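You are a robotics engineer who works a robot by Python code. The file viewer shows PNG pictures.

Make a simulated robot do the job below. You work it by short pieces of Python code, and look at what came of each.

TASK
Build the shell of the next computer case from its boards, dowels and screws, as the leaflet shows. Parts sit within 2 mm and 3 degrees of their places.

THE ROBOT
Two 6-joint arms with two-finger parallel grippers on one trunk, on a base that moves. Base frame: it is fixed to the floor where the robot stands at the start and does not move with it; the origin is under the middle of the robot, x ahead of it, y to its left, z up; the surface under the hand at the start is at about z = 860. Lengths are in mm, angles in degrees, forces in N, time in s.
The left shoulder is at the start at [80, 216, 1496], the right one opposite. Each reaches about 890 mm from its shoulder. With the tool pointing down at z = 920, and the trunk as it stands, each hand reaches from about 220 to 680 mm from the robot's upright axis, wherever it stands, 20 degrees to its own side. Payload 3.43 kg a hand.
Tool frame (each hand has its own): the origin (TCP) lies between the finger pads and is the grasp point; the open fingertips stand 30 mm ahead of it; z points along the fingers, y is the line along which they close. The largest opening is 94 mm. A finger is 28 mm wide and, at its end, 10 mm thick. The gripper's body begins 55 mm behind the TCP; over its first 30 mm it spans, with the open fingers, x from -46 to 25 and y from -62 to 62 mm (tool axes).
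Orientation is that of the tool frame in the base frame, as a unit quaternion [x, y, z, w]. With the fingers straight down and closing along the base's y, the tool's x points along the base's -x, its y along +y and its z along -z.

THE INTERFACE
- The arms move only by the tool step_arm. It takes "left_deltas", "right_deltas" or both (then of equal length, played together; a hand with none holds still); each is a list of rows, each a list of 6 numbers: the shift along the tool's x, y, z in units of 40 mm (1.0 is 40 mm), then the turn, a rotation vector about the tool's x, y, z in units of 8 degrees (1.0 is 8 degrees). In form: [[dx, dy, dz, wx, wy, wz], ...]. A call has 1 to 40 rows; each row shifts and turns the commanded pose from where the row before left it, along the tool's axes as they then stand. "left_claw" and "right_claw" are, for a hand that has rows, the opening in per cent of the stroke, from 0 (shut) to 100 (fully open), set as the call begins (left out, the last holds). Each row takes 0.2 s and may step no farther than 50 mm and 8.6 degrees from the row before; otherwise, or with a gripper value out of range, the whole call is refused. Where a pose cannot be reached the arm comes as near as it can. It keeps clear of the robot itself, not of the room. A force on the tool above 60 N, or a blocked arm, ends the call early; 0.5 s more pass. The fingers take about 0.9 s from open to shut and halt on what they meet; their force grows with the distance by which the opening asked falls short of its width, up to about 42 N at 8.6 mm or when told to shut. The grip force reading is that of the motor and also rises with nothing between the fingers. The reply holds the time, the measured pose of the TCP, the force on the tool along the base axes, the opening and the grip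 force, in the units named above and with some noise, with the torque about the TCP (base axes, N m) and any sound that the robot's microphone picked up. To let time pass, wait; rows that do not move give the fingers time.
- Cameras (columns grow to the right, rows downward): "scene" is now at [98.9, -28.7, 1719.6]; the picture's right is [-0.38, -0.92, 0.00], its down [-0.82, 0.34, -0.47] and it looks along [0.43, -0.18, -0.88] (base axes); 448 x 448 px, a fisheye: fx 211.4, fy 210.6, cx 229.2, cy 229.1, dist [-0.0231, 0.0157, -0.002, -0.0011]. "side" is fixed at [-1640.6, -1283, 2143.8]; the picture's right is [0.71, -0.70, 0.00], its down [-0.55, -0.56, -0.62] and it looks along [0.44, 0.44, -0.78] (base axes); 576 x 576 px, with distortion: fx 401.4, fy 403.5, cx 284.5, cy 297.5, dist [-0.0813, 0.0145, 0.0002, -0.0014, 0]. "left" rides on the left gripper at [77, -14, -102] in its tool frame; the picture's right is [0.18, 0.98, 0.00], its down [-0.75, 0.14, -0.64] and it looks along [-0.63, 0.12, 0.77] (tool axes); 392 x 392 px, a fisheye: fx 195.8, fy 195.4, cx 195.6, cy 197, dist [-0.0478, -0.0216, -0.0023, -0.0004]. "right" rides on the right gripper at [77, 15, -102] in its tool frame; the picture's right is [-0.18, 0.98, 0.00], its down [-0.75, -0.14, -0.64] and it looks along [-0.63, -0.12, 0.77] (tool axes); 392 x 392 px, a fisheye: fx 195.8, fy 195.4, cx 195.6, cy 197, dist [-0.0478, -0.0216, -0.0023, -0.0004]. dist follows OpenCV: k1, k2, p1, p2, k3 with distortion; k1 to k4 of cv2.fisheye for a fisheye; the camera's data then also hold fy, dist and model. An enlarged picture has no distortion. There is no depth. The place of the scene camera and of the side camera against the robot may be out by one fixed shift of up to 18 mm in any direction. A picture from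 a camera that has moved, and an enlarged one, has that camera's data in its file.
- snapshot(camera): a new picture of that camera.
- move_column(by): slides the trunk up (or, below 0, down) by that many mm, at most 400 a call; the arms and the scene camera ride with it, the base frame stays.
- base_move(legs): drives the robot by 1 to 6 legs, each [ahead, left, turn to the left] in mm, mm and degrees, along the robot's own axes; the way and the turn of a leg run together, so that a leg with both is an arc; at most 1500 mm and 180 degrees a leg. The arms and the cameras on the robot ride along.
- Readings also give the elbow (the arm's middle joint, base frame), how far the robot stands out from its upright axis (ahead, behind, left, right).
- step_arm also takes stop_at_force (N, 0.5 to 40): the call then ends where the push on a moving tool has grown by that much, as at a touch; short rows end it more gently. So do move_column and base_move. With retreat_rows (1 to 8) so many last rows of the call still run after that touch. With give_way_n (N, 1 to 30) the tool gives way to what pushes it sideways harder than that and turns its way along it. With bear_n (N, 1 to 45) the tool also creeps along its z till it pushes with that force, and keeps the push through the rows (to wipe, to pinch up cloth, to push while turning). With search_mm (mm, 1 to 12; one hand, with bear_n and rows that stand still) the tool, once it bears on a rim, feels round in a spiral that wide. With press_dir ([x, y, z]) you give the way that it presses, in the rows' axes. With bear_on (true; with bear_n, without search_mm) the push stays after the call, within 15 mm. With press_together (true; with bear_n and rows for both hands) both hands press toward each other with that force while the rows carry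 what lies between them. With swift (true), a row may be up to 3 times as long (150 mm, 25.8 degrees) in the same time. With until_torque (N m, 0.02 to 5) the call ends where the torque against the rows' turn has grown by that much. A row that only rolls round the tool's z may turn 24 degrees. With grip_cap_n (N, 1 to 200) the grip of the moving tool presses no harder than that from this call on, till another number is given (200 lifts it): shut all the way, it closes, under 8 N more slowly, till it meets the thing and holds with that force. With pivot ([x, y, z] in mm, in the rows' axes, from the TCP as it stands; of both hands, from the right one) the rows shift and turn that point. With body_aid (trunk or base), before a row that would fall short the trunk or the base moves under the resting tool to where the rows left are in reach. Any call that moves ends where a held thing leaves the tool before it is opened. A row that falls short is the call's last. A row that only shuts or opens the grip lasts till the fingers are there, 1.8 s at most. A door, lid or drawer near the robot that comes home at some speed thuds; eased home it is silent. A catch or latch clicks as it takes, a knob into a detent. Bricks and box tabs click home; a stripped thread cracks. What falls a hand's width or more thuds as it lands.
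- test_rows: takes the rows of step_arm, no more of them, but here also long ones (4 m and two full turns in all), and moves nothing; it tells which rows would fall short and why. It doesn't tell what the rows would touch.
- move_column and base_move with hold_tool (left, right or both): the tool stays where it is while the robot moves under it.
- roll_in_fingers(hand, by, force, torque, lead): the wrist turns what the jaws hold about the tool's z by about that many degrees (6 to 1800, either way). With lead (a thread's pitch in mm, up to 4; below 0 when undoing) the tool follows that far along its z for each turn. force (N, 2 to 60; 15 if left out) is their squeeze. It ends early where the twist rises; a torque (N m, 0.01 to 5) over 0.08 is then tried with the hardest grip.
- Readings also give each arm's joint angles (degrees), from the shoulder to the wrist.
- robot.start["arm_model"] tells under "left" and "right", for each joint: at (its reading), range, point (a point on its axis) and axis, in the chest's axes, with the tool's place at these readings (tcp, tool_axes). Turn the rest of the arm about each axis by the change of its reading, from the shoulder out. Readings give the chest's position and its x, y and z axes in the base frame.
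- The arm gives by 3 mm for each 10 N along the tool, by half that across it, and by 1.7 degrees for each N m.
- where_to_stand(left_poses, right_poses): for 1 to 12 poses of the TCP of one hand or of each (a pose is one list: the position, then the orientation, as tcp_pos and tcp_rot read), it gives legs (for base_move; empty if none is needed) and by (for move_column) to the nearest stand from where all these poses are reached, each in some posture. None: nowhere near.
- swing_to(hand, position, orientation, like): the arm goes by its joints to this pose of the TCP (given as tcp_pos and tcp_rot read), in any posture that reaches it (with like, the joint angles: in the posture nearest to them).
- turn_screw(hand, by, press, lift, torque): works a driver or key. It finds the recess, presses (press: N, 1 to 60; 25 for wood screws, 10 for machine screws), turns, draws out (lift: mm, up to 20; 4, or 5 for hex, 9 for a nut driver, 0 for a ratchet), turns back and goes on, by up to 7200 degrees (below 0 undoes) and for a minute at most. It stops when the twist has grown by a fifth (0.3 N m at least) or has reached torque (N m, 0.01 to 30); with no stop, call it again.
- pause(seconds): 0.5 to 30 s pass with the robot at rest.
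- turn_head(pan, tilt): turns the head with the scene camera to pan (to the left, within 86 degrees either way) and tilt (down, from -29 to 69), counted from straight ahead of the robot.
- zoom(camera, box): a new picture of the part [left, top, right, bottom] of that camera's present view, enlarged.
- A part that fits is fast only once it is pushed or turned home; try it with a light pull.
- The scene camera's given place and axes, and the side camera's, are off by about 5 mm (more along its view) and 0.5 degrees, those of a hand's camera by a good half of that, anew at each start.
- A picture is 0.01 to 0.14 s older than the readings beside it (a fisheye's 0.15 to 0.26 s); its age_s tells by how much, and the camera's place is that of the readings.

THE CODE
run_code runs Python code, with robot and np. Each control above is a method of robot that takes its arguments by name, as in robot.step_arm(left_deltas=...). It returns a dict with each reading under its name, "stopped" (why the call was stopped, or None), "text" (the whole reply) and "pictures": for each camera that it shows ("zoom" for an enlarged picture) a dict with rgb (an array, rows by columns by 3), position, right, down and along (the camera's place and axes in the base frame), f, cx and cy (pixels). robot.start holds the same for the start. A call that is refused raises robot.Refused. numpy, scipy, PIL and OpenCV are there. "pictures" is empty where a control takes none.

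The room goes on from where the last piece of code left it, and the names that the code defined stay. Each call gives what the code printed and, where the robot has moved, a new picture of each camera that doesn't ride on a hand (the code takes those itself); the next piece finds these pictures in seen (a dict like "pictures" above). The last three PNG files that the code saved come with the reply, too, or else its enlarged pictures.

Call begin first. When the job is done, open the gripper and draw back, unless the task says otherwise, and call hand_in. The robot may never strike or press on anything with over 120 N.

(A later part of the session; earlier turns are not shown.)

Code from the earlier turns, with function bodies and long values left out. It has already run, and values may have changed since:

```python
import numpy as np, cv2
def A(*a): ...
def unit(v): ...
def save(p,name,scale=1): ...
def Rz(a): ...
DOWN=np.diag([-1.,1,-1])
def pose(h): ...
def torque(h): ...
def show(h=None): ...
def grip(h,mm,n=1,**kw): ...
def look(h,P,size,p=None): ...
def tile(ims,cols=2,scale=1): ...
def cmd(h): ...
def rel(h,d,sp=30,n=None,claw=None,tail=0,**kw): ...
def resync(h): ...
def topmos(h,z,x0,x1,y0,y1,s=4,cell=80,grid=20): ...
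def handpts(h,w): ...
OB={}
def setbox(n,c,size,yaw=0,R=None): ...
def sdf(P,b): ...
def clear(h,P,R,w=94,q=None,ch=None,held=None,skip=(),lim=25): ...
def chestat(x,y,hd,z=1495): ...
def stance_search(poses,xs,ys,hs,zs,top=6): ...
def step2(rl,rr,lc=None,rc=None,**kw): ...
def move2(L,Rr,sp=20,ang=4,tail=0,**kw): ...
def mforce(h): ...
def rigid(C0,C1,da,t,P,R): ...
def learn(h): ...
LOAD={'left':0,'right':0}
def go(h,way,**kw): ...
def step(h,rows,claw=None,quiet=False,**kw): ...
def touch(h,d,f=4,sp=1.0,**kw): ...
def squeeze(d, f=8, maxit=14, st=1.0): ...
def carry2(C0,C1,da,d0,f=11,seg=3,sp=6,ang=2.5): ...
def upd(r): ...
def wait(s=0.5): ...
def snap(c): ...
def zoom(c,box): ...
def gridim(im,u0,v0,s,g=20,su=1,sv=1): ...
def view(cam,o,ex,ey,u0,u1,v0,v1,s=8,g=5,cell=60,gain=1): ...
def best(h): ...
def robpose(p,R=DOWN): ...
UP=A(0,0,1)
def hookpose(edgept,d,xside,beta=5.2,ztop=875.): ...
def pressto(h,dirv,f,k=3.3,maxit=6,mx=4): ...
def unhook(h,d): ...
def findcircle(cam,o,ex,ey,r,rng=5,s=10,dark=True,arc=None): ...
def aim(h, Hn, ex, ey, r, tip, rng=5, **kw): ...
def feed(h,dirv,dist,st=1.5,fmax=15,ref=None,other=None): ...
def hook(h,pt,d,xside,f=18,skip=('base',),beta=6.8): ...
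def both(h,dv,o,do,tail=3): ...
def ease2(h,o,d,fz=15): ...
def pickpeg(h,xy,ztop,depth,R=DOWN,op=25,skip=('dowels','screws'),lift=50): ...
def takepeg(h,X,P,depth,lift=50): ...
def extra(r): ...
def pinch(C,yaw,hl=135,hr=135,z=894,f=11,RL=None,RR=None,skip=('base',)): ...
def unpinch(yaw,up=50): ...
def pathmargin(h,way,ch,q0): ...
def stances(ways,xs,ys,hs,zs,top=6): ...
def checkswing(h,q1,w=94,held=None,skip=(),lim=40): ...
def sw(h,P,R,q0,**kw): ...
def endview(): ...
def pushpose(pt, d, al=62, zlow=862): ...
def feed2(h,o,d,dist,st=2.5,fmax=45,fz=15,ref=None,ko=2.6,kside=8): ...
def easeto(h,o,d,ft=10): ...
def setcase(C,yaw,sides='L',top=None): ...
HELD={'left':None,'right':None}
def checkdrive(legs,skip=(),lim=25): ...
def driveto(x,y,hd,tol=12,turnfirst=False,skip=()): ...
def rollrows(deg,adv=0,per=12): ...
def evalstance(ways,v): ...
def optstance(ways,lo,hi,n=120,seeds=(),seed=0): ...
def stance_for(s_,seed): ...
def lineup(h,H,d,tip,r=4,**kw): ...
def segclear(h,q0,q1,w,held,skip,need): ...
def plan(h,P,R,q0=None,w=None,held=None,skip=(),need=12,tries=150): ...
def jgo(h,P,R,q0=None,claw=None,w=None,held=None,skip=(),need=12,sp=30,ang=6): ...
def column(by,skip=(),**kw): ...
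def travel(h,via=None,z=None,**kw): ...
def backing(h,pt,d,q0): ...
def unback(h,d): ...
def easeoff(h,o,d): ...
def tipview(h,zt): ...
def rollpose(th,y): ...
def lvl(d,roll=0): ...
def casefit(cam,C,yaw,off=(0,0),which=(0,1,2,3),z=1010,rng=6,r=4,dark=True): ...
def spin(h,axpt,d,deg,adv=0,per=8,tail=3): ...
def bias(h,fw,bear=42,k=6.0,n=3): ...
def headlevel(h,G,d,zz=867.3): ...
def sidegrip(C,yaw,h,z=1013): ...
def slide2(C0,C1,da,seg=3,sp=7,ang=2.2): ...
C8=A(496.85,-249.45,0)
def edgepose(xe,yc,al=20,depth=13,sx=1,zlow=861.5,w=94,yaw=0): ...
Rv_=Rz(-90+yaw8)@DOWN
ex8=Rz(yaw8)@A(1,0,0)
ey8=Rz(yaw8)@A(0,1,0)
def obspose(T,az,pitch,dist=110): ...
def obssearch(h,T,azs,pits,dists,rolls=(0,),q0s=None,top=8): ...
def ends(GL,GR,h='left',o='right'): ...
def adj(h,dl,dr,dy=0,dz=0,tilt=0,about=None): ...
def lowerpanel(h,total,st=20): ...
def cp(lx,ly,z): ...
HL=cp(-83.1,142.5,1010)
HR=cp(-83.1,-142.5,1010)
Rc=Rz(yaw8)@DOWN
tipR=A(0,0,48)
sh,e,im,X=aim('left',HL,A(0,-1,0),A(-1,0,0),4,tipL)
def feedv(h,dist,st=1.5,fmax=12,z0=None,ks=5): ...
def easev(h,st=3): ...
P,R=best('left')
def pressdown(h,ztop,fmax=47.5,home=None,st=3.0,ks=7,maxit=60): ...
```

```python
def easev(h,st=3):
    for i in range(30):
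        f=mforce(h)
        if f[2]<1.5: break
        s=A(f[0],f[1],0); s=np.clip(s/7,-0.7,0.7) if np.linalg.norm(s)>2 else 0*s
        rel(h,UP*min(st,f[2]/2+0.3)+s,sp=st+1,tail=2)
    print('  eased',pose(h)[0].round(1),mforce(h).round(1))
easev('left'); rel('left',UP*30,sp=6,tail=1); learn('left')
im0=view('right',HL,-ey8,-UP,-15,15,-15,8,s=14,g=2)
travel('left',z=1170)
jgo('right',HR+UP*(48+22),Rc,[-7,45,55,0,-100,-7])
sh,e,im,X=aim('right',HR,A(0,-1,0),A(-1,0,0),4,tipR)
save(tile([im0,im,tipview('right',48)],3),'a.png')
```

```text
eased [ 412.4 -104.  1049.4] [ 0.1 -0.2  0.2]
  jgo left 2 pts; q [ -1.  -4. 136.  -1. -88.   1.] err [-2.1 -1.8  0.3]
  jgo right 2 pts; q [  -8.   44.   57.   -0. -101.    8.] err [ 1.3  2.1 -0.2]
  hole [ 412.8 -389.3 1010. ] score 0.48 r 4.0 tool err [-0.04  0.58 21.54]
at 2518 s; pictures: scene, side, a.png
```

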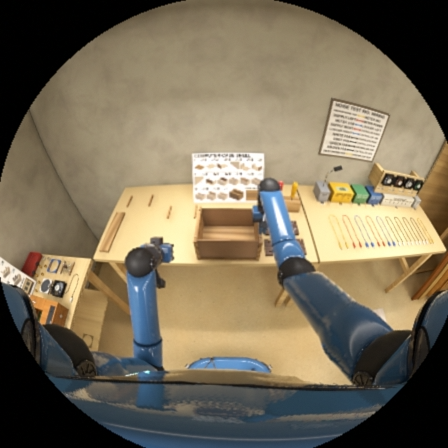

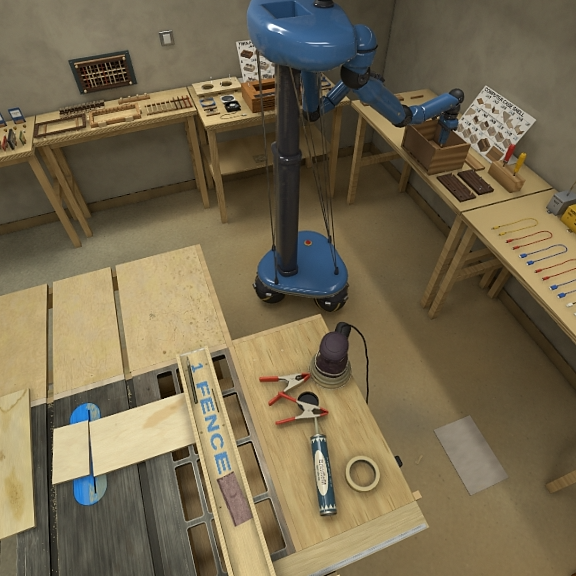

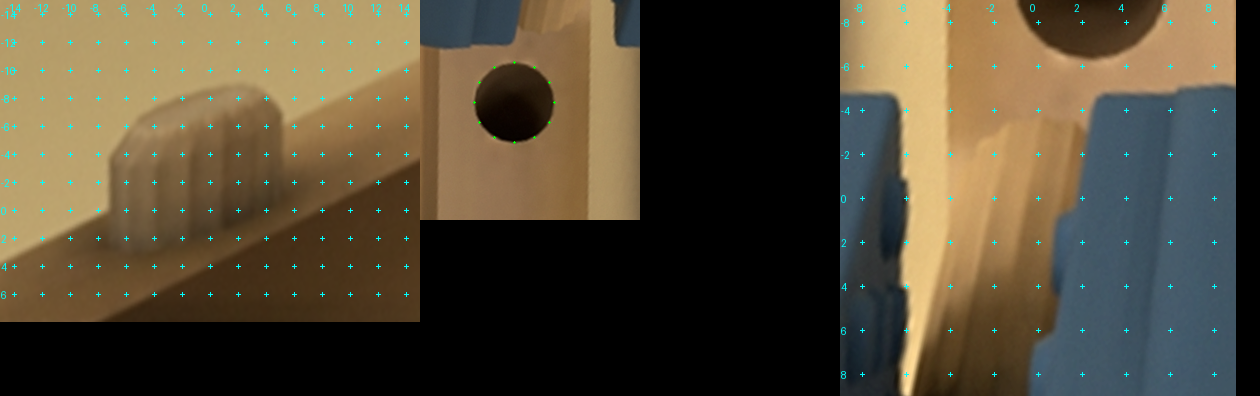

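```python
tipR=A(0,0,49)
P,R=best('right'); rel('right',X+UP*3-(P+R@tipR),sp=4,tail=2)
P,R=best('right'); print(R.T@(X-P)-tipR); save(tipview('right',49),'a.png')
```

```text
[0.12 0.57 3.39]
at 2520 s; pictures: scene, side, a.png
```

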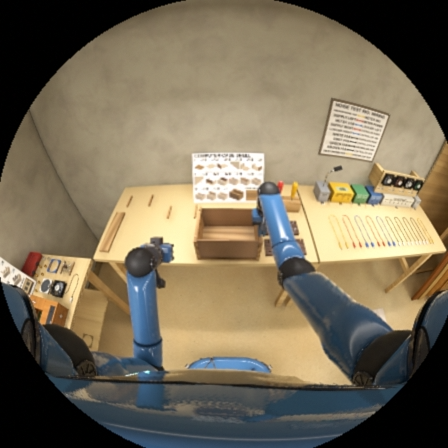

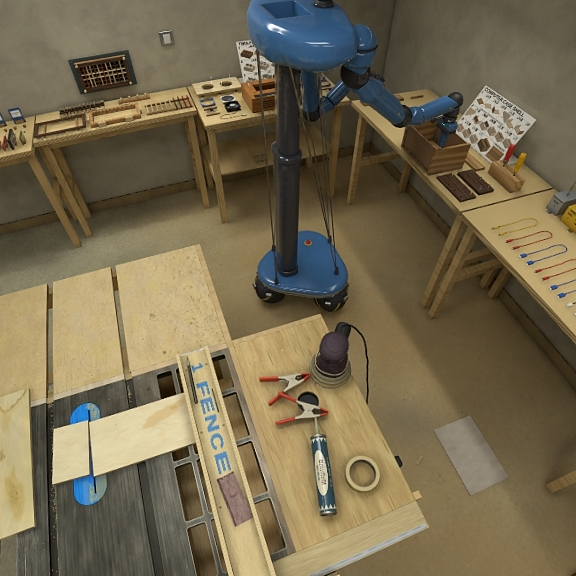

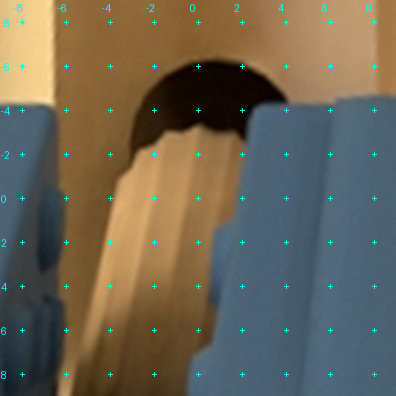

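```python
rel('right',R@A(0.5,0.4,0),tail=3)
feedv('right',18,2,fmax=12,z0=1059,ks=0); save(tile([look('left',HR+UP*5,24),tipview('right',49)]),'a.png')
```

```text
depth -2.0 [ 0.3 -0.  -0.3] [ 0.02 -0.   -0.01]
   depth -0.1 [-1.1  0.3  1.2] [ 0.01 -0.13  0.  ]
   depth 1.8 [ 1.  -0.   2.3] [ 0.01 -0.04  0.01]
   depth 3.0 [0.4 1.3 2.8] [ 0.18 -0.11  0.  ]
   depth 4.0 [1.5 1.7 5.5] [ 0.07 -0.03  0.02]
   depth 5.3 [1.8 0.  6.9] [ 0.06 -0.02  0.  ]
   depth 8.1 [ 0.8 -0.6  7.5] [-0.02 -0.06 -0.02]
   depth 7.5 [ 1.7 -0.3  8.8] [0.05 0.02 0.  ]
   depth 11.0 [-0.6 -0.3  9.7] [0.01 0.04 0.03]
at 2530 s; pictures: scene, side, a.png
```

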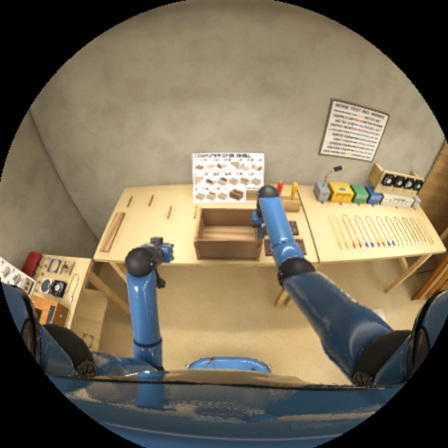

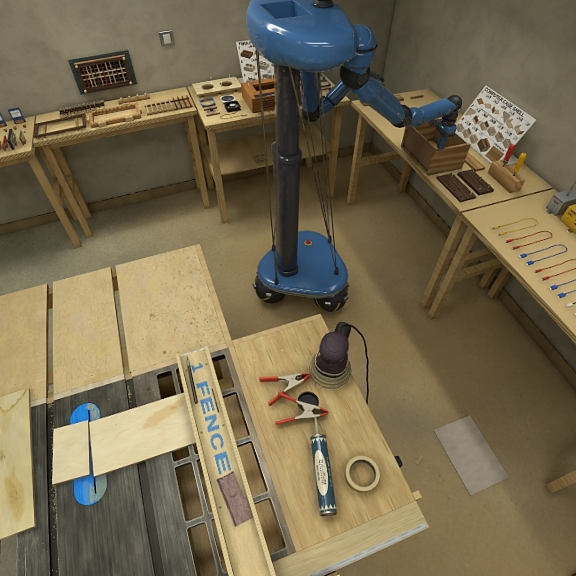

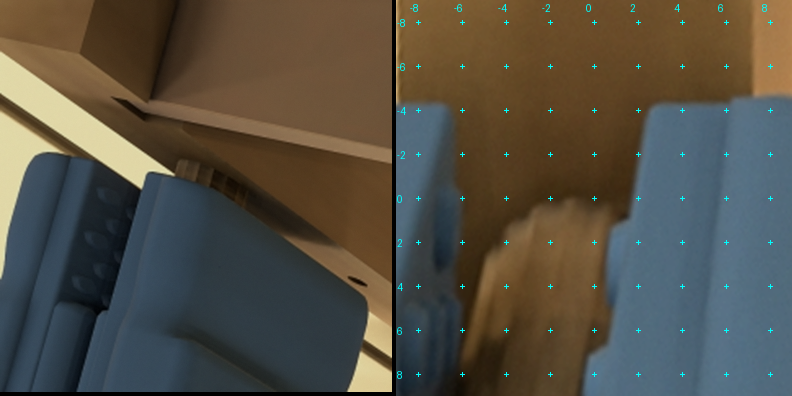

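```python
easev('right'); grip('right',22,n=2); resync('right')
P,R=best('right'); rel('right',A(X[0],X[1],1010+25+30+12)-P,sp=5,tail=1); grip('right',0,n=2)
save(tile([look('left',HR+UP*15,40),look('right',HR+UP*15,50)]),'a.png')
touch('right',[0,0,-22],f=3,sp=2); print(pose('right')[0][2]-1040)
```

```text
eased [ 411.4 -390.  1047.4] [-0.7  0.1 -4.2]
  touch right stopped in row 11  [ 413.5 -388.2 1061.8] [ 0.  -0.1  0.9] 
21.799999999999955
at 2540 s; pictures: scene, side, a.png
```

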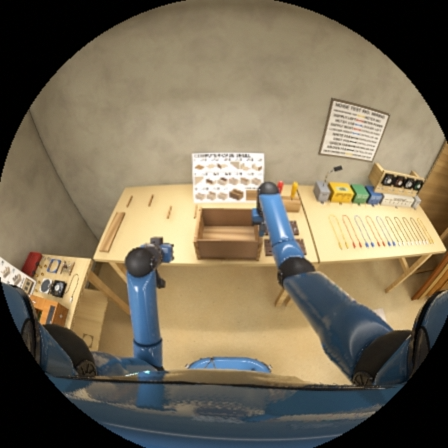

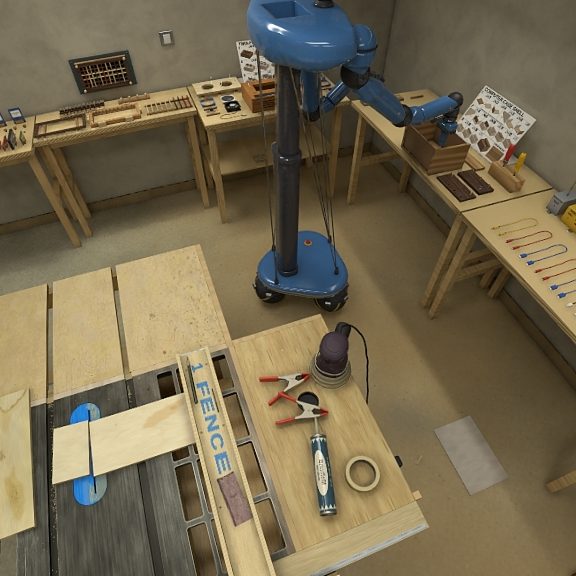

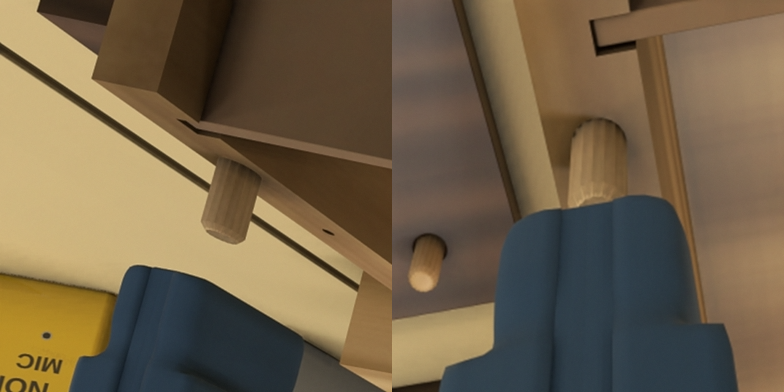

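```python
rel('right',A(-1,-1.2,1),tail=3)
pressdown('right',1010)
```

```text
proud 22.6 [ 413.  -389.1] [0.5 0.1 4. ] [0.05 0.06 0.02]
   proud 20.8 [ 414.7 -388.5] [ 0.2  0.1 12.4] [ 0.01  0.02 -0.03]
   proud 18.8 [ 414.9 -389.7] [ 0.7 -1.4 19.4] [-0.09  0.01  0.03]
   proud 16.7 [ 414.  -389.7] [-0.7 -0.3 25.5] [-0.02  0.06  0.03]
   proud 15.2 [ 412.2 -389.5] [-2.7 -0.6 31.4] [-0.03  0.14  0.  ]
   proud 11.8 [ 413.1 -391.5] [-1.2 -4.9 36.8] [-0.11  0.16 -0.02]
   proud 9.9 [ 412.4 -391.9] [-2.8 -3.9 40.7] [-0.02  0.19  0.01]
   proud 9.5 [ 416.2 -393.2] [-0.6  1.3  9.4] [0.04 0.1  0.  ]
   proud 9.6 [ 416.9 -391.8] [-1.2  0.3 19.5] [0.06 0.15 0.03]
   proud 9.6 [ 416.2 -391.4] [-3.7  1.  28.4] [0.05 0.3  0.02]
   proud 9.8 [ 416.  -390.4] [-2.9  2.8 37.9] [ 0.07  0.32 -0.09]
   proud 7.4 [ 414.7 -388.4] [-5.   3.2 42.9] [0.08 0.34 0.1 ]
   proud 7.8 [ 413.9 -389.4] [-6.2  2.1 46. ] [ 0.07  0.18 -0.01]
   proud 7.1 [ 415.8 -389. ] [-2.7  0.8 47.4] [-0.    0.34  0.02]
   proud 8.2 [ 416.7 -388.4] [-0.8  0.8 48. ] [0.02 0.29 0.01]
at 2563 s; pictures: scene, side
```

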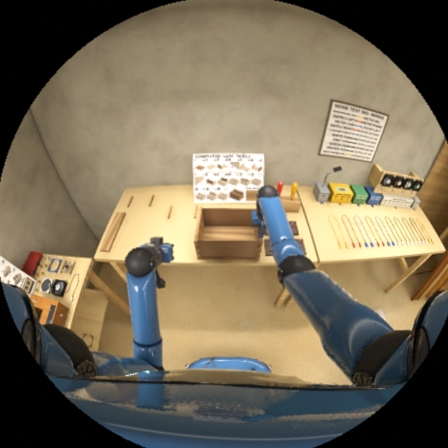

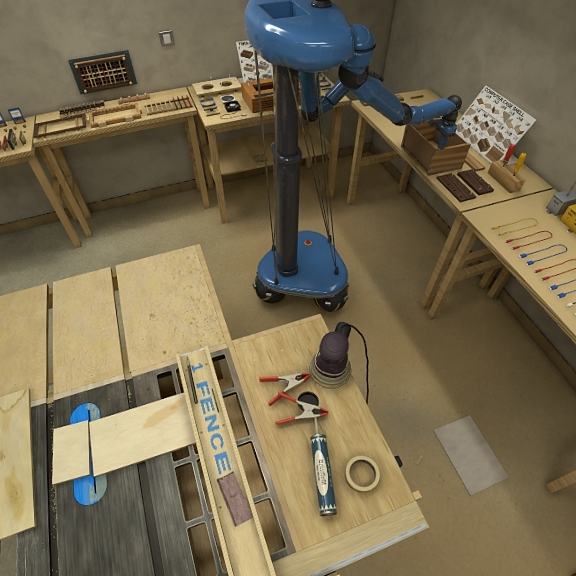

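```python
for i in range(2):
    rel('right',-UP*1.2,tail=3); print((pose('right')[0]-A(0,0,1040)).round(1),mforce('right').round(1))
    if mforce('right')[2]>50: break
easev('right'); rel('right',UP*30,sp=6,tail=1); learn('right')
c=snap('left')['position']; v=unit((HR-c)*A(1,1,0)); u=np.cross(v,UP)
save(tile([view('left',HR,u,-UP,-15,15,-15,8,s=14,g=2),look('right',HR,50)]),'a.png')
```

```text
[ 415.5 -387.9    8.5] [-0.3  1.1 49.4]
  [ stopped in row 4 (right hand): the force on the tool passed its limit at 68 N (the readings are from after the stop); the commanded pose is now the measured one ]
[ 421.9 -389.4    9.1] [-2.5  2.  52.7]
  eased [ 421.2 -390.  1048.7] [-0.2  0.1  0.6]
at 2569 s; hardest force stop 68 N; pictures: scene, side, a.png
```

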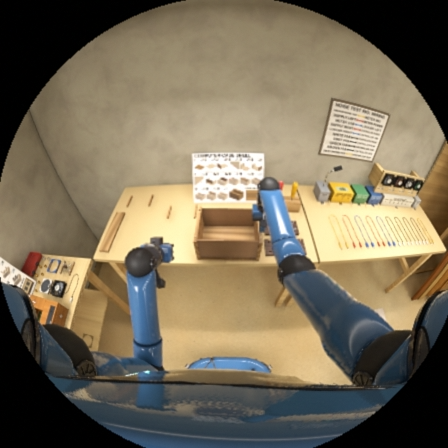

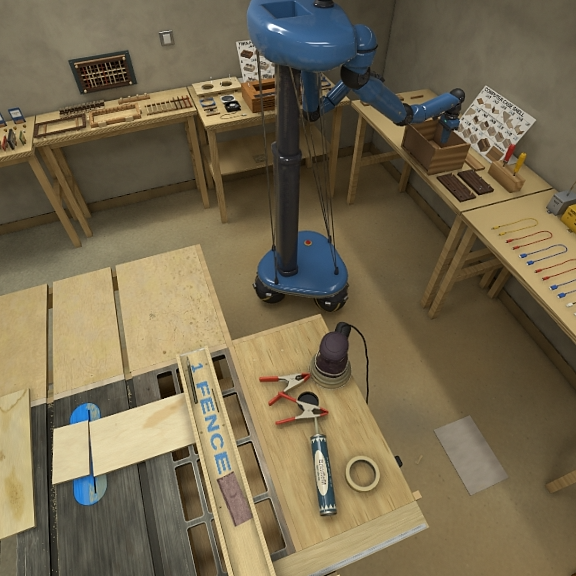

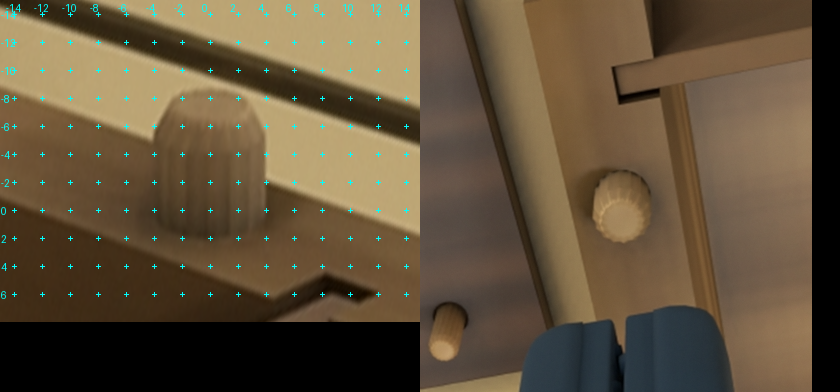

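```python
travel('right',z=1170); grip('right',30); grip('left',30)
setbox('dowFL',cp(-83.1,142.5,1014),[8,8,8]); setbox('dowFR',cp(-83.1,-142.5,1014),[8,8,8])
Rr=Rz(-90)@DOWN; Pr=A(690,-299,891.5)
wayR=[('left',[(Pr+UP*190,Rr),(Pr,Rr)],[[0,40,50,0,-100,-90]])]
st=optstance(wayR,(-60,-650,-35,1400),(20,-350,5,1496),n=100,seeds=[(20,-470,-20,1496),(20,-515,0,1440)])
for v in (st,(20,-470,-20,1480),(20,-500,-10,1460)):
    m,Q=evalstance(wayR,v); print(v,m,None if Q is None else (Q[0][-1].round(0),clear('left',Pr,Rr,90,Q[0][-1],chestat(*v),skip=('railR','table'))))
```

```text
jgo right 2 pts; q [  0.  -4. 135.   0. -86.  -0.] err [-0.2  1.2 -5.2]
margin 6 [   5. -514.  -16. 1496.] [(array([  19.,   35.,   74.,   -0., -109.,  -93.]), array([ 19.,  43.,  24.,  -0., -67., -93.]))]
[   4.58 -513.58  -15.84 1496.  ] 6.381925025387858 (array([ 19.,  43.,  24.,  -0., -67., -93.]), {})
(20, -470, -20, 1480) 0.3545563230877491 (array([ 20.,  30.,  50.,  -0., -80., -90.]), {})
(20, -500, -10, 1460) 1.4298458895205357 (array([ 10.,  37.,  41.,  -0., -79., -90.]), {})
at 2573 s; pictures: scene, side
```

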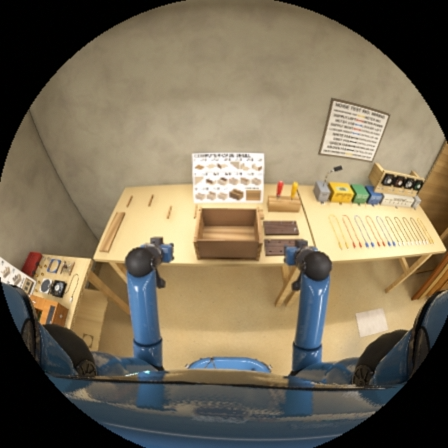

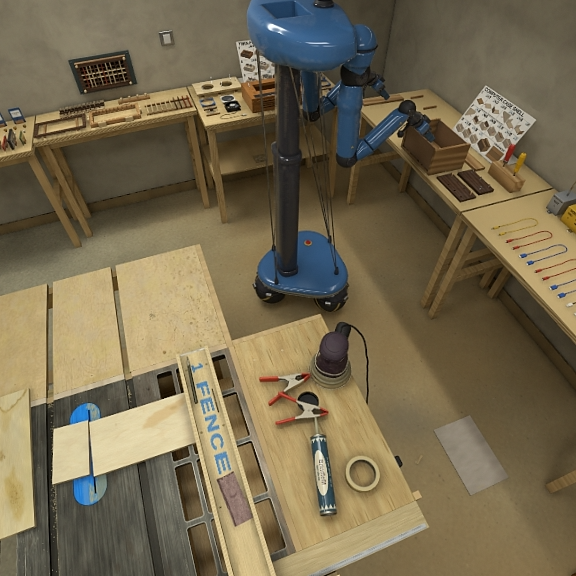

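```python
driveto(10,-505,-17)
jgo('left',A(690,-299,1030),Rr,[19,35,74,0,-109,-93],claw=100)
go('left',[(A(690,-299,985),Rr)],sp=12)
hs=[];ims=[]
for y in (-299+142.5,-299-142.5):
    X,im,b=findcircle('left',A(709.5,y,875),A(0,-1,0),A(-1,0,0),4.1,rng=6,s=12); hs.append(X); ims.append(im); print(X,b)
save(tile(ims),'a.png'); save(topmos('left',875,640,740,-470,-130,s=3.5,grid=10),'b.png')
```

```text
base [   8.3 -501.5  -17.4]
  jgo left 3 pts; q [  20.   32.   70.    0. -102.  -92.] err [ 1.2  1.  -2. ]
  left path margin 17, end [ 19.  32.  63.  -0. -94. -92.] {}
[ 711.  -153.8  875. ] (np.float64(0.23349400063695386), np.float64(-2.7000000000000117), np.float64(-1.500000000000016), 4.3)
[ 709.8 -440.1  875. ] (np.float64(0.22248682514609927), np.float64(-1.4000000000000163), np.float64(-0.30000000000002025), 4.1)
at 2584 s; pictures: scene, side, a.png, b.png
```

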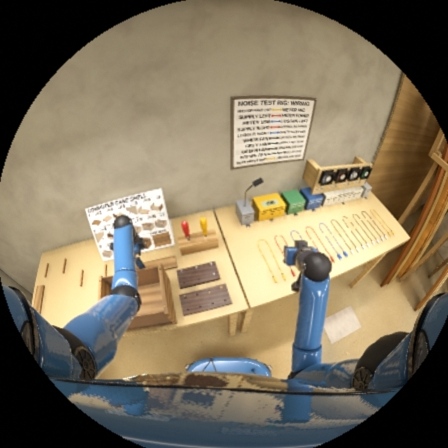

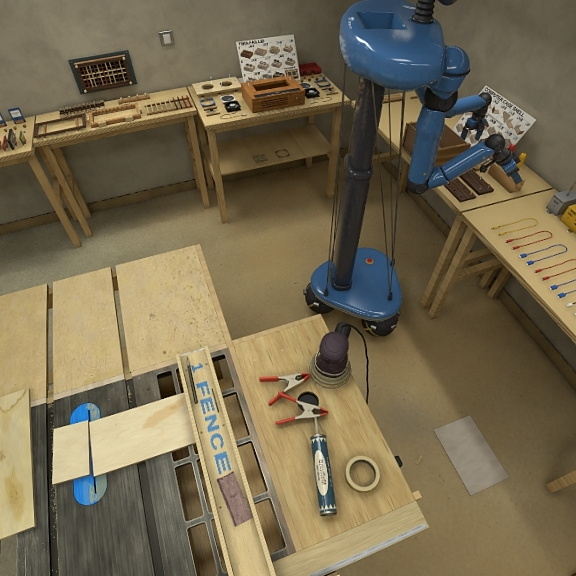

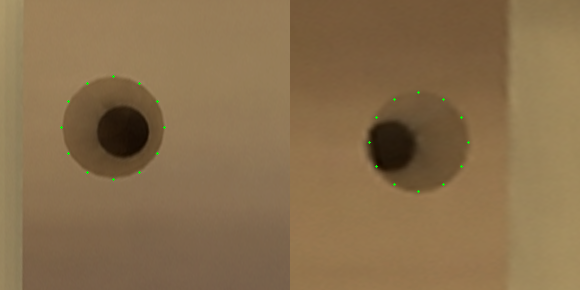

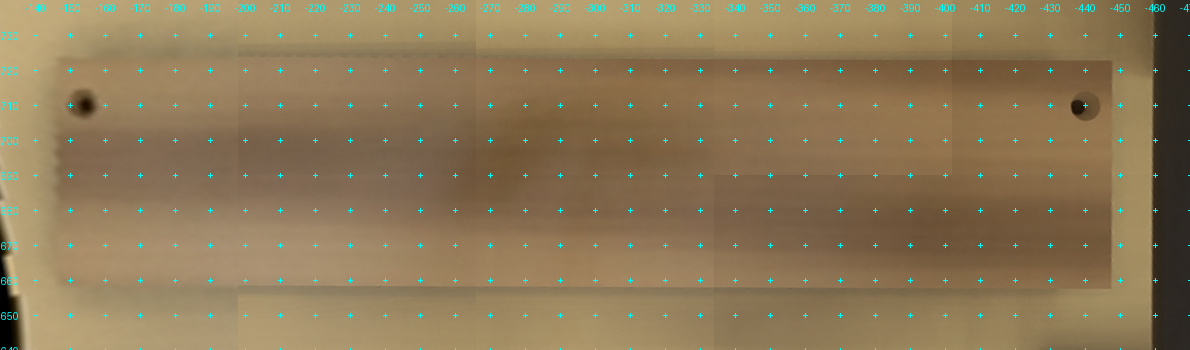

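```python
RAIL=np.array([[x,y,z] for x in np.linspace(-150,150,16) for y in (-32.5,0,32.5) for z in (16.5,31.5)])
Pr=A(690.9,-296.6,892); Rr=Rz(-90.24)@DOWN
go('left',[(Pr+UP*25,Rr)],sp=12,claw=90,skip=('railR',)); P,R=best('left'); print(P-Pr)
rel('left',Pr-P,sp=5,stop_at_force=5,tail=2); P,R=best('left'); print(P-Pr)
grip('left',0,n=3); wait(); show('left'); Pg,Rg=best('left'); print(Pg-Pr)
OB.pop('railR'); HELD['left']=RAIL; LOAD['left']=2.5
rel('left',UP*15,sp=3,stop_at_force=8,tail=1)
go('left',[(Pr+UP*190,Rr)],held=RAIL,sp=14); show('left')
save(tile([look('scene',Pr+UP*170,400),look('right',Pr+UP*170,400)]),'a.png')
```

```text
left path margin 25, end [ 20.  35.  45.  -0. -80. -93.] {}
[ 0.2  -1.12 25.71]
[-0.48 -0.2  -0.8 ]
left P [ 689.2 -296.6  891.5] x [0.004 1.    0.001] z [-0.002  0.001 -1.   ] F [-1.7 -0.6  1.5] T [ 0.   -0.01  0.  ] w 64.5 g 42.0 q [ 20  38  34   0 -72 -93]
[-0.74 -0.18 -0.46]
  left path margin 5, end [  20.   33.   77.   -0. -110.  -93.] {}
left P [ 691.3 -296.3 1080.5] x [ 0.004  1.    -0.001] z [-0.003 -0.001 -1.   ] F [ 0.2 -0.1 -2.1] T [0.03 0.03 0.01] w 64.5 g 41.9 q [  20   33   77    0 -110  -93]
at 2595 s; pictures: scene, side, a.png
```

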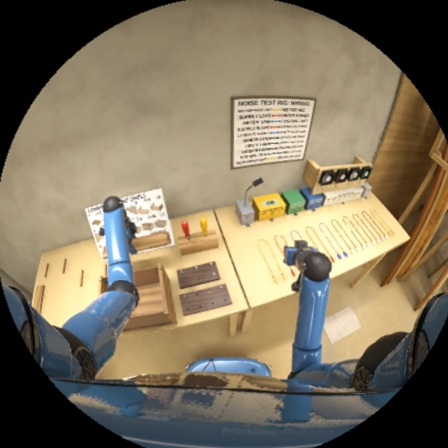

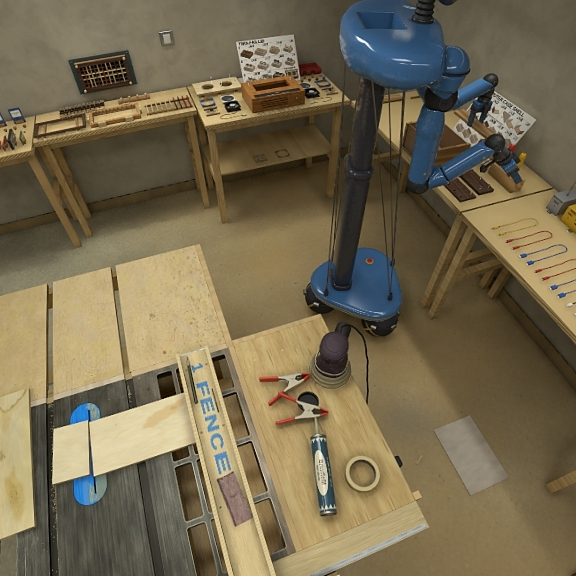

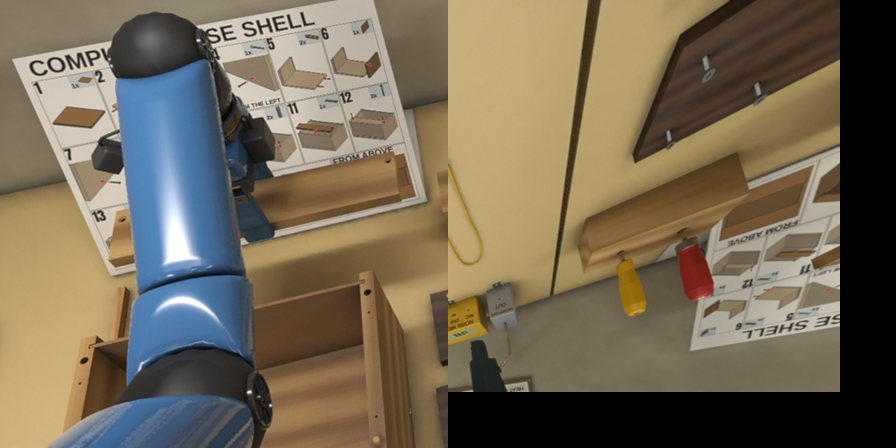

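```python
T11=cp(-77.5,0,1041.5); print(T11)
ways=[('left',[(T11+UP*45,Rv_),(T11,Rv_)],[[0,40,60,0,-100,-90]])]
for x in (-200,-220,-240): 
    m,Q=evalstance(ways,(x,-440,0,1496)); print(x,m,None if Q is None else [q.round(0) for q in Q[0]])
driveto(-225,-440,0)
go('left',[(T11+UP*45,Rv_)],held=RAIL,sp=12); show('left')
o=obssearch('right',cp(-83,-150,1015),(55,70,80),(0,10,20),(110,),(60,80,100))
for k in o: print(k)
```

```text
[ 419.36 -248.48 1041.5 ]
-200 4.269030843280177 [array([  -3.,   33.,   77.,   -0., -111.,  -88.]), array([  -3.,   33.,   77.,   -0., -111.,  -88.]), array([  -3.,   32.,   72.,   -0., -104.,  -88.])]
-220 6.92711700561027 [array([  -2.,   37.,   71.,   -0., -108.,  -88.]), array([  -2.,   37.,   71.,   -0., -108.,  -88.]), array([  -2.,   36.,   65.,   -0., -101.,  -88.])]
-240 9.977103190174248 [array([  -2.,   41.,   64.,   -0., -105.,  -88.]), array([  -2.,   41.,   64.,   -0., -105.,  -88.]), array([ -2.,  40.,  58.,  -0., -98., -88.])]
  base [-227.  -438.3   -0.3]
  left path margin 4, end [  -2.   38.   70.   -0. -108.  -88.] {}
left P [ 420.8 -248.9 1086.7] x [0.009 1.    0.   ] z [ 0.  0. -1.] F [ 0.7 -0.4 -2.1] T [ 0.01 -0.03  0.04] w 64.5 g 42.1 q [  -2   38   70    0 -108  -88]
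(55, 0, 110, 60, array([ -61., -216.,   26.]), array([ -0.,   8.,  66., 101., -57., 130.]))
(55, 0, 110, 80, array([ -57., -219.,   -1.]), array([ -0.,   8.,  66., -79.,  57., -30.]))
(55, 0, 110, 100, array([ -62., -216.,  -28.]), array([ -0.,   8.,  66., -79.,  57., -10.]))
(55, 10, 110, 60, array([ -56., -210.,   62.]), array([ -1.,   5.,  79.,  82., -54., 150.]))
(55, 10, 110, 80, array([ -56., -216.,   35.]), array([ -1.,   5.,  79., -98.,  54., -10.]))
(55, 10, 110, 100, array([ -63., -217.,    9.]), array([ -1.,   5.,  79., -98.,  54.,  10.]))
(55, 20, 110, 60, array([ -48., -199.,   96.]), array([  -3.,    6.,   89., -117.,   57.,  -11.]))
(55, 20, 110, 80, array([ -50., -209.,   71.]), array([  -3.,    6.,   89., -117.,   57.,    9.]))
(55, 20, 110, 100, array([ -60., -213.,   46.]), array([  -3.,    6.,   89.,   63.,  -57., -151.]))
(70, 0, 110, 60, array([  -3., -225.,   26.]), array([  4.,  24.,  43.,  96., -76., 126.]))
(70, 0, 110, 80, array([   1., -226.,   -1.]), array([  4.,  24.,  43., -84.,  76., -35.]))
(70, 0, 110, 100, array([  -4., -224.,  -28.]), array([  4.,  24.,  43., -84.,  76., -15.]))
(70, 10, 110, 60, array([  -0., -217.,   62.]), array([  4.,  18.,  61.,  83., -73., 142.]))
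(70, 10, 110, 80, array([   2., -223.,   35.]), array([  4.,  18.,  61., -97.,  73., -18.]))
(70, 10, 110, 100, array([  -4., -226.,    9.]), array([  4.,  18.,  61., -97.,  73.,   2.]))
(70, 20, 110, 60, array([   5., -204.,   96.]), array([  2.,  17.,  73.,  69., -74., 156.]))
(70, 20, 110, 80, array([   5., -214.,   71.]), array([   2.,   17.,   73., -111.,   74.,   -4.]))
(70, 20, 110, 100, array([  -3., -221.,   46.]), array([   2.,   17.,   73.,   69.,  -74., -164.]))
(80, 10, 110, 60, array([  38., -214.,   62.]), array([  5.,  31.,  41.,  82., -83., 133.]))
(80, 10, 110, 80, array([  41., -219.,   35.]), array([  5.,  31.,  41., -98.,  83., -27.]))
(80, 10, 110, 100, array([  35., -223.,    9.]), array([  5.,  31.,  41., -98.,  83.,  -7.]))
(80, 20, 110, 60, array([  40., -200.,   96.]), array([  3.,  27.,  58.,  70., -82., 147.]))
(80, 20, 110, 80, array([  43., -210.,   71.]), array([   3.,   27.,   58., -110.,   82.,  -13.]))
(80, 20, 110, 100, array([  36., -218.,   46.]), array([   3.,   27.,   58., -110.,   82.,    7.]))
at 2603 s; pictures: scene, side
```

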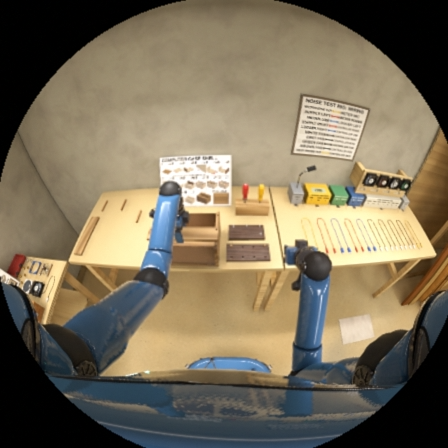

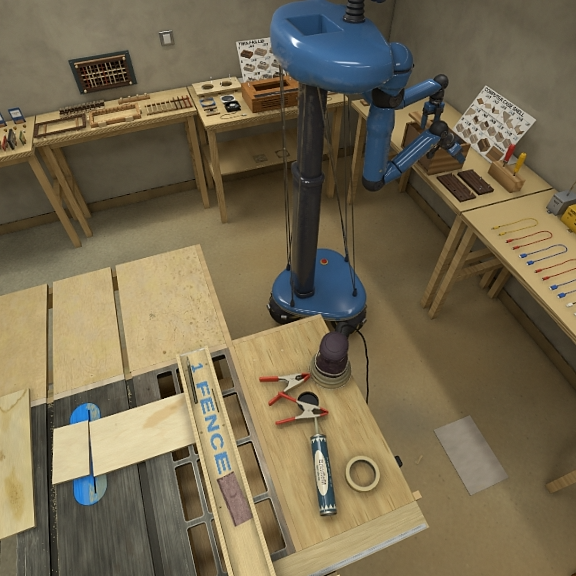

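```python
Po,Ro=obspose(cp(-83,-150,1015),70,0,95); Ro=Ro@Rz(80)
jgo('right',Po,Ro,[4,24,43,96,-76,146],claw=100)
HL=cp(-83.1,142.5,1010); HR=cp(-83.1,-142.5,1010); print(snap('right')['position']-HR)
save(tile([view('right',HR,-ex8,-UP,-45,35,-70,10,s=7),view('right',HL,-ex8,-UP,-45,35,-70,10,s=7)]),'a.png')
```

```text
jgo right 2 pts; q [  3.  25.  41.  97. -75. 145.] err [-0.4  0.4  0.2]
[   6.88 -216.53    3.5 ]
at 2611 s; pictures: scene, side, a.png
```

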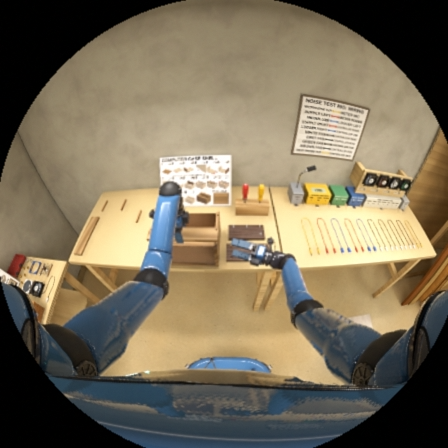

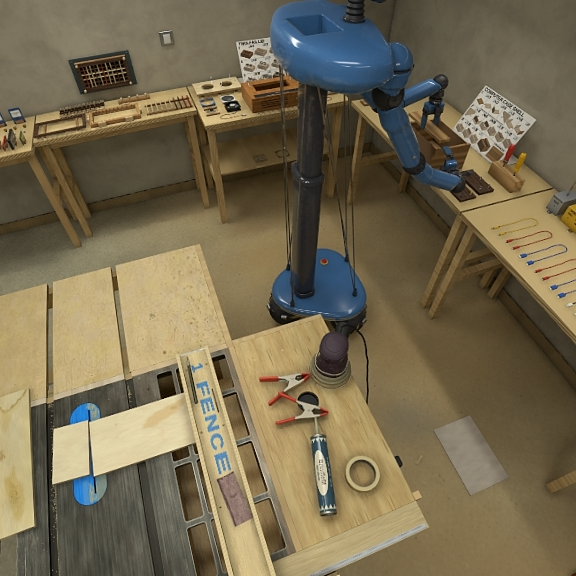

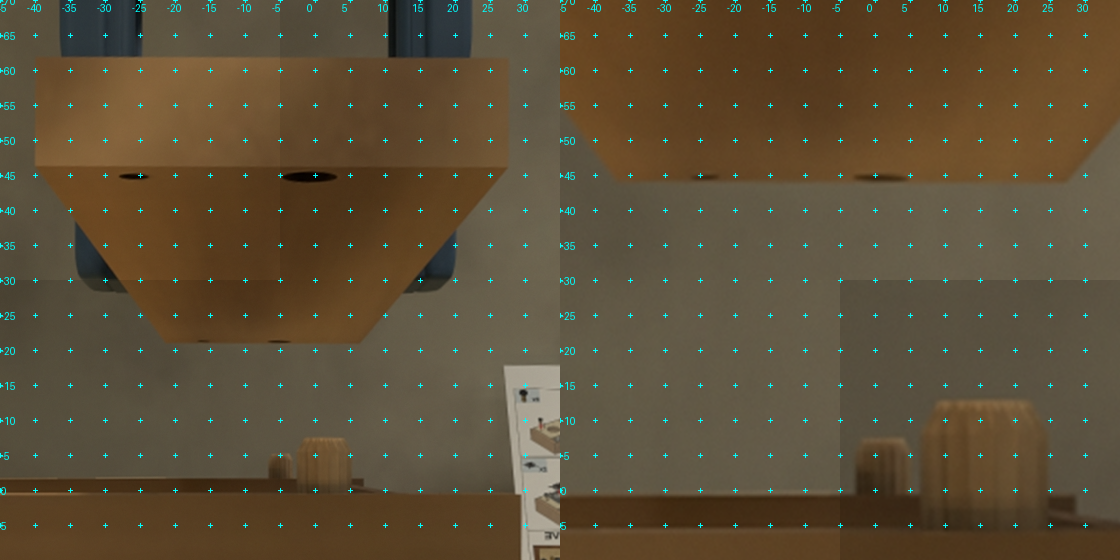

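```python
def railends(HL,HR):
    a=view('right',HR,-ex8,-UP,-12,12,-22,4,s=16,g=2,gain=1.5); b=view('right',HL,-ex8,-UP,-12,12,-22,4,s=16,g=2,gain=1.5)
    c=view('scene',HR-ex8*27*np.sign((C8-HR)@ex8)*1,-ey8,-UP,-15,20,-32,5,s=11,g=5,gain=1.2)
    print(best('left')[0].round(1),mforce('left').round(1),torque('left').round(2)); return tile([a,b,c],3)
adj('left',-0.3,-2.1); rel('left',-UP*33,sp=5,tail=2,stop_at_force=4)
save(railends(HL,HR),'a.png'); save(look('scene',HR+UP*10,100),'b.png')
```

```text
[ 417.7 -247.8 1054.3] [-0.1 -0.1 -2.3] [-0.01  0.   -0.01]
at 2614 s; pictures: scene, side, a.png, b.png
```

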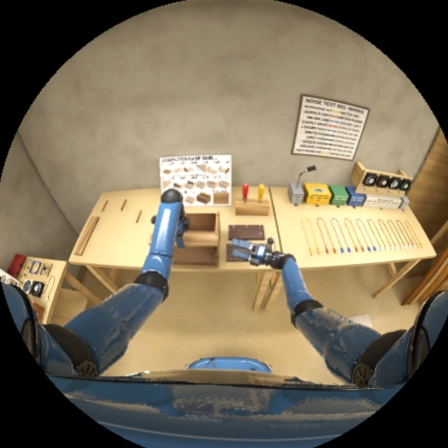

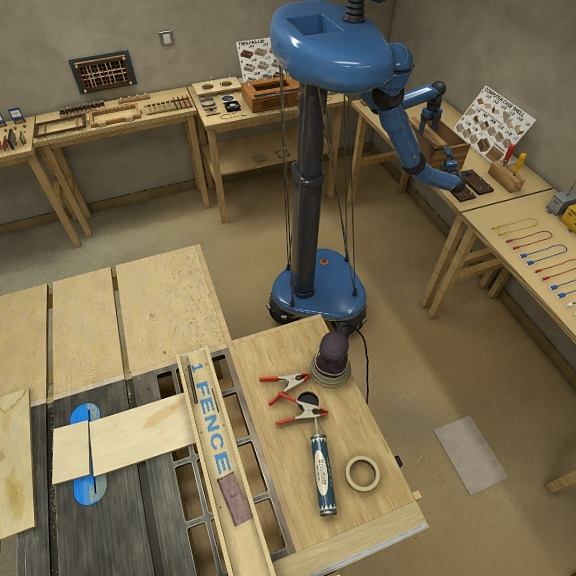

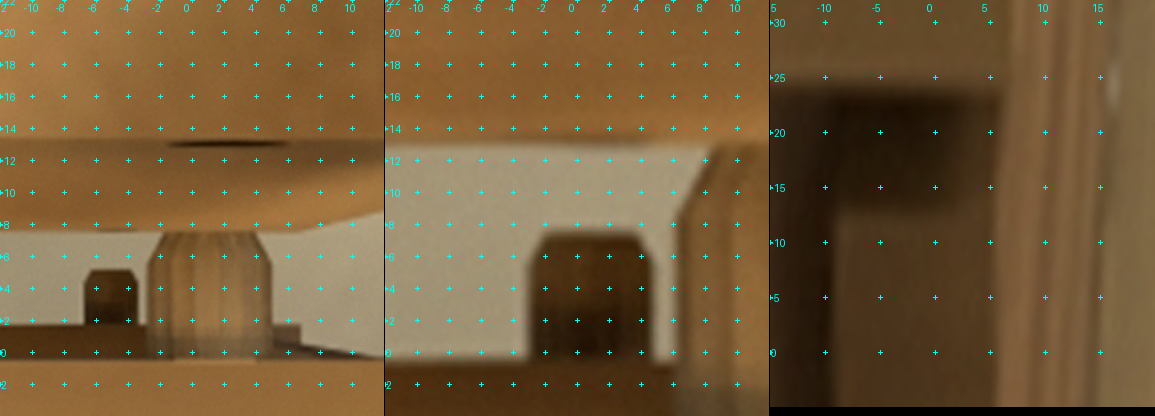

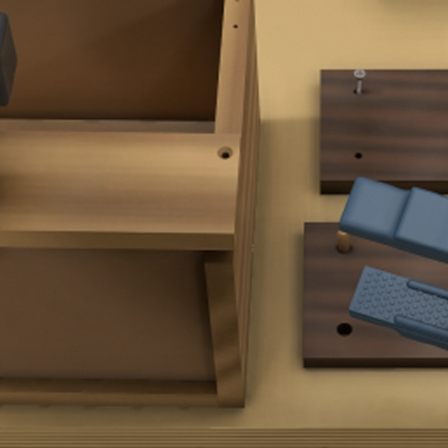

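```python
adj('left',0,1.0,dz=-3.5)
im1=railends(HL,HR)
save(im1,'a.png')
```

```text
[ 418.3 -249.4 1050.3] [ 0.3  0.5 -1.8] [-0.01  0.    0.  ]
at 2616 s; pictures: scene, side, a.png
```

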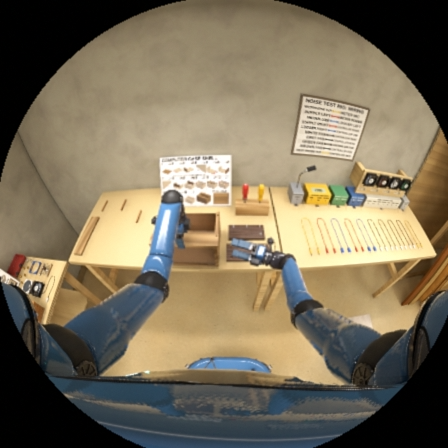

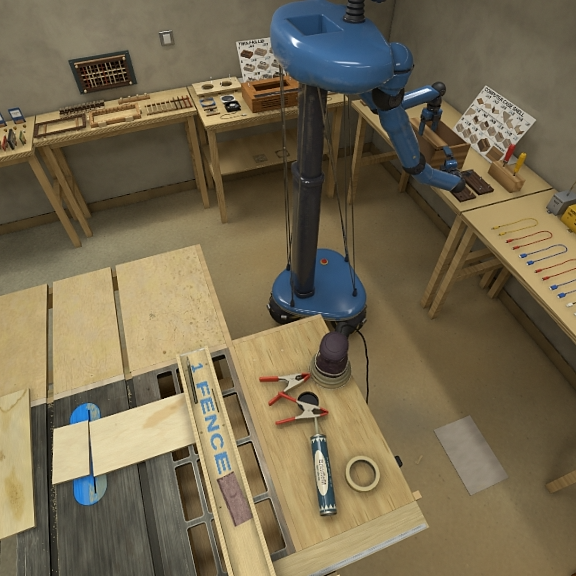

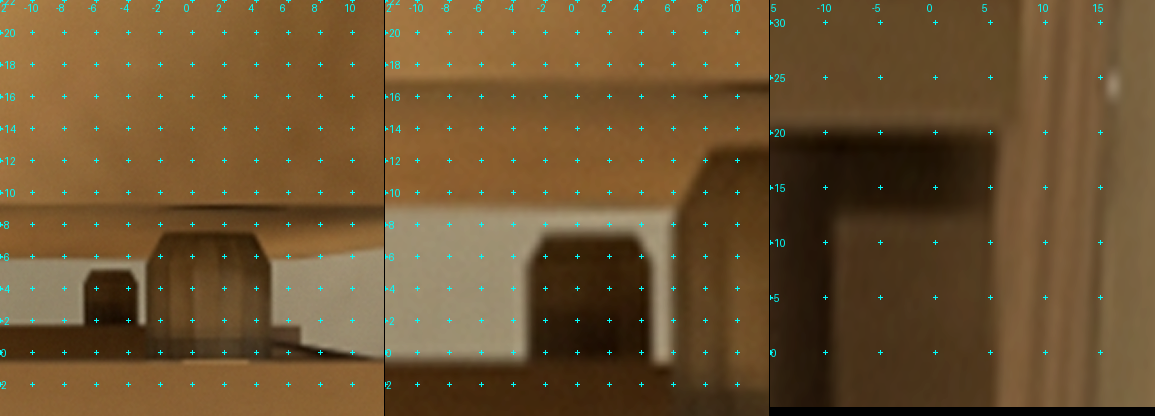

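```python
def railends(HL,HR):
    sg=np.sign((C8-HR)@ex8); u0,u1=(-8,32) if sg>0 else (-32,8)
    a=view('right',HR,-ex8,-UP,u0,u1,-16,4,s=14,g=2,gain=1.5); b=view('right',HL,-ex8,-UP,u0,u1,-16,4,s=14,g=2,gain=1.5)
    c=view('scene',HR-ex8*(27 if sg>0 else 38),-ey8,-UP,-15,20,-36,4,s=14,g=5,gain=1.2)
    print(best('left')[0].round(1),mforce('left').round(1),torque('left').round(2)); return tile([np.vstack([a,b]),c],2)
adj('left',0.4,1.1,dy=0.9,dz=-0.3)
save(railends(HL,HR),'a.png')
```

```text
[ 418.8 -248.2 1051.4] [-0.   0.1 -1.9] [0.   0.02 0.02]
at 2617 s; pictures: scene, side, a.png
```

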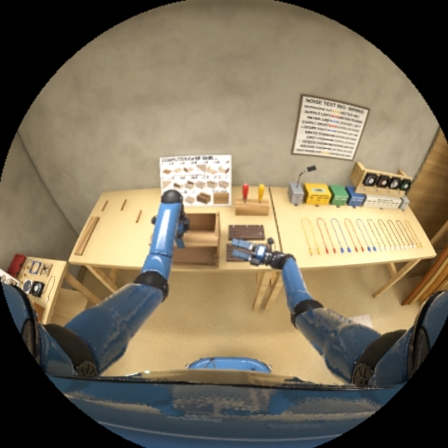

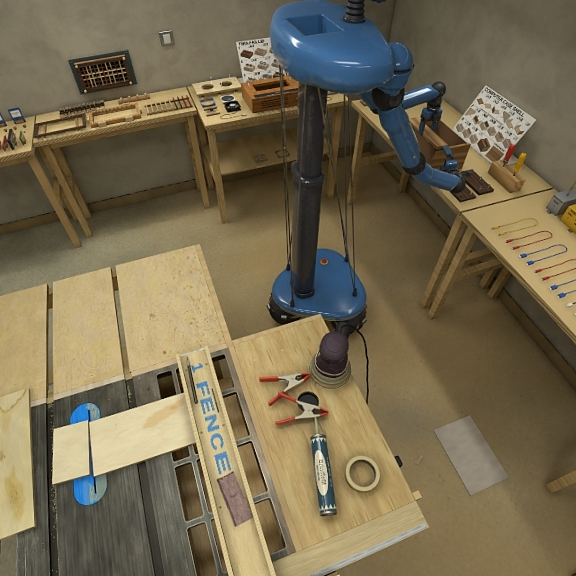

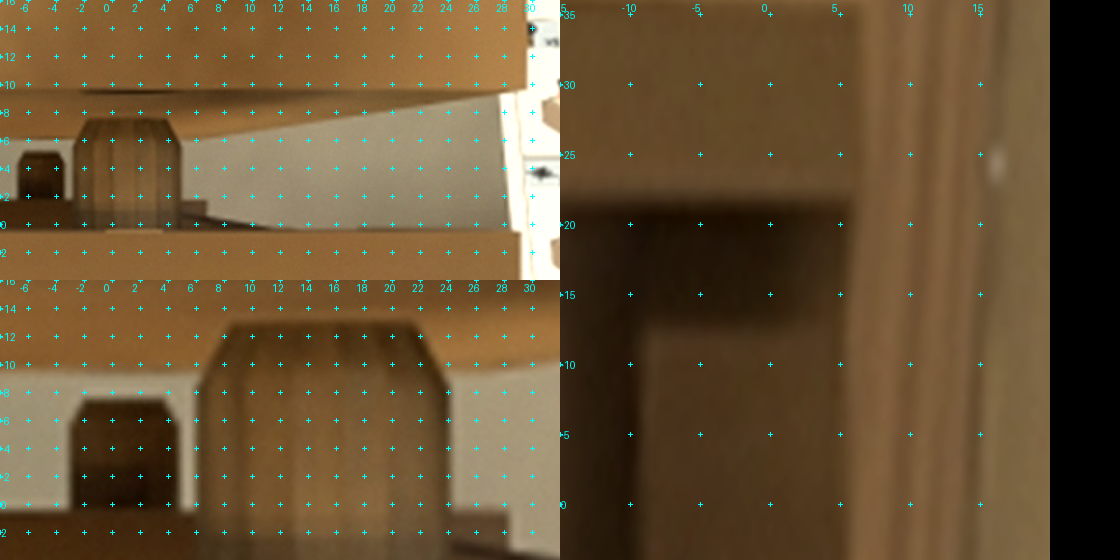

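```python
adj('left',0,0.3,dz=-3); print(mforce('left'))
feedv('left',6,2,fmax=5,z0=1041.5+8,ks=0)
save(railends(HL,HR),'a.png')
```

```text
[-0.49 -0.29 -2.16]
   depth 2.4 [-0.6  1.3  0.1] [ 0.06  0.05 -0.16]
   depth 2.8 [-0.7  2.9  3.8] [-0.    0.1  -0.18]
   depth 4.9 [-1.4  3.2  5.6] [-0.    0.1  -0.19]
[ 419.  -246.8 1044.9] [-1.1  3.3  5.6] [ 0.01  0.13 -0.17]
at 2621 s; pictures: scene, side, a.png
```

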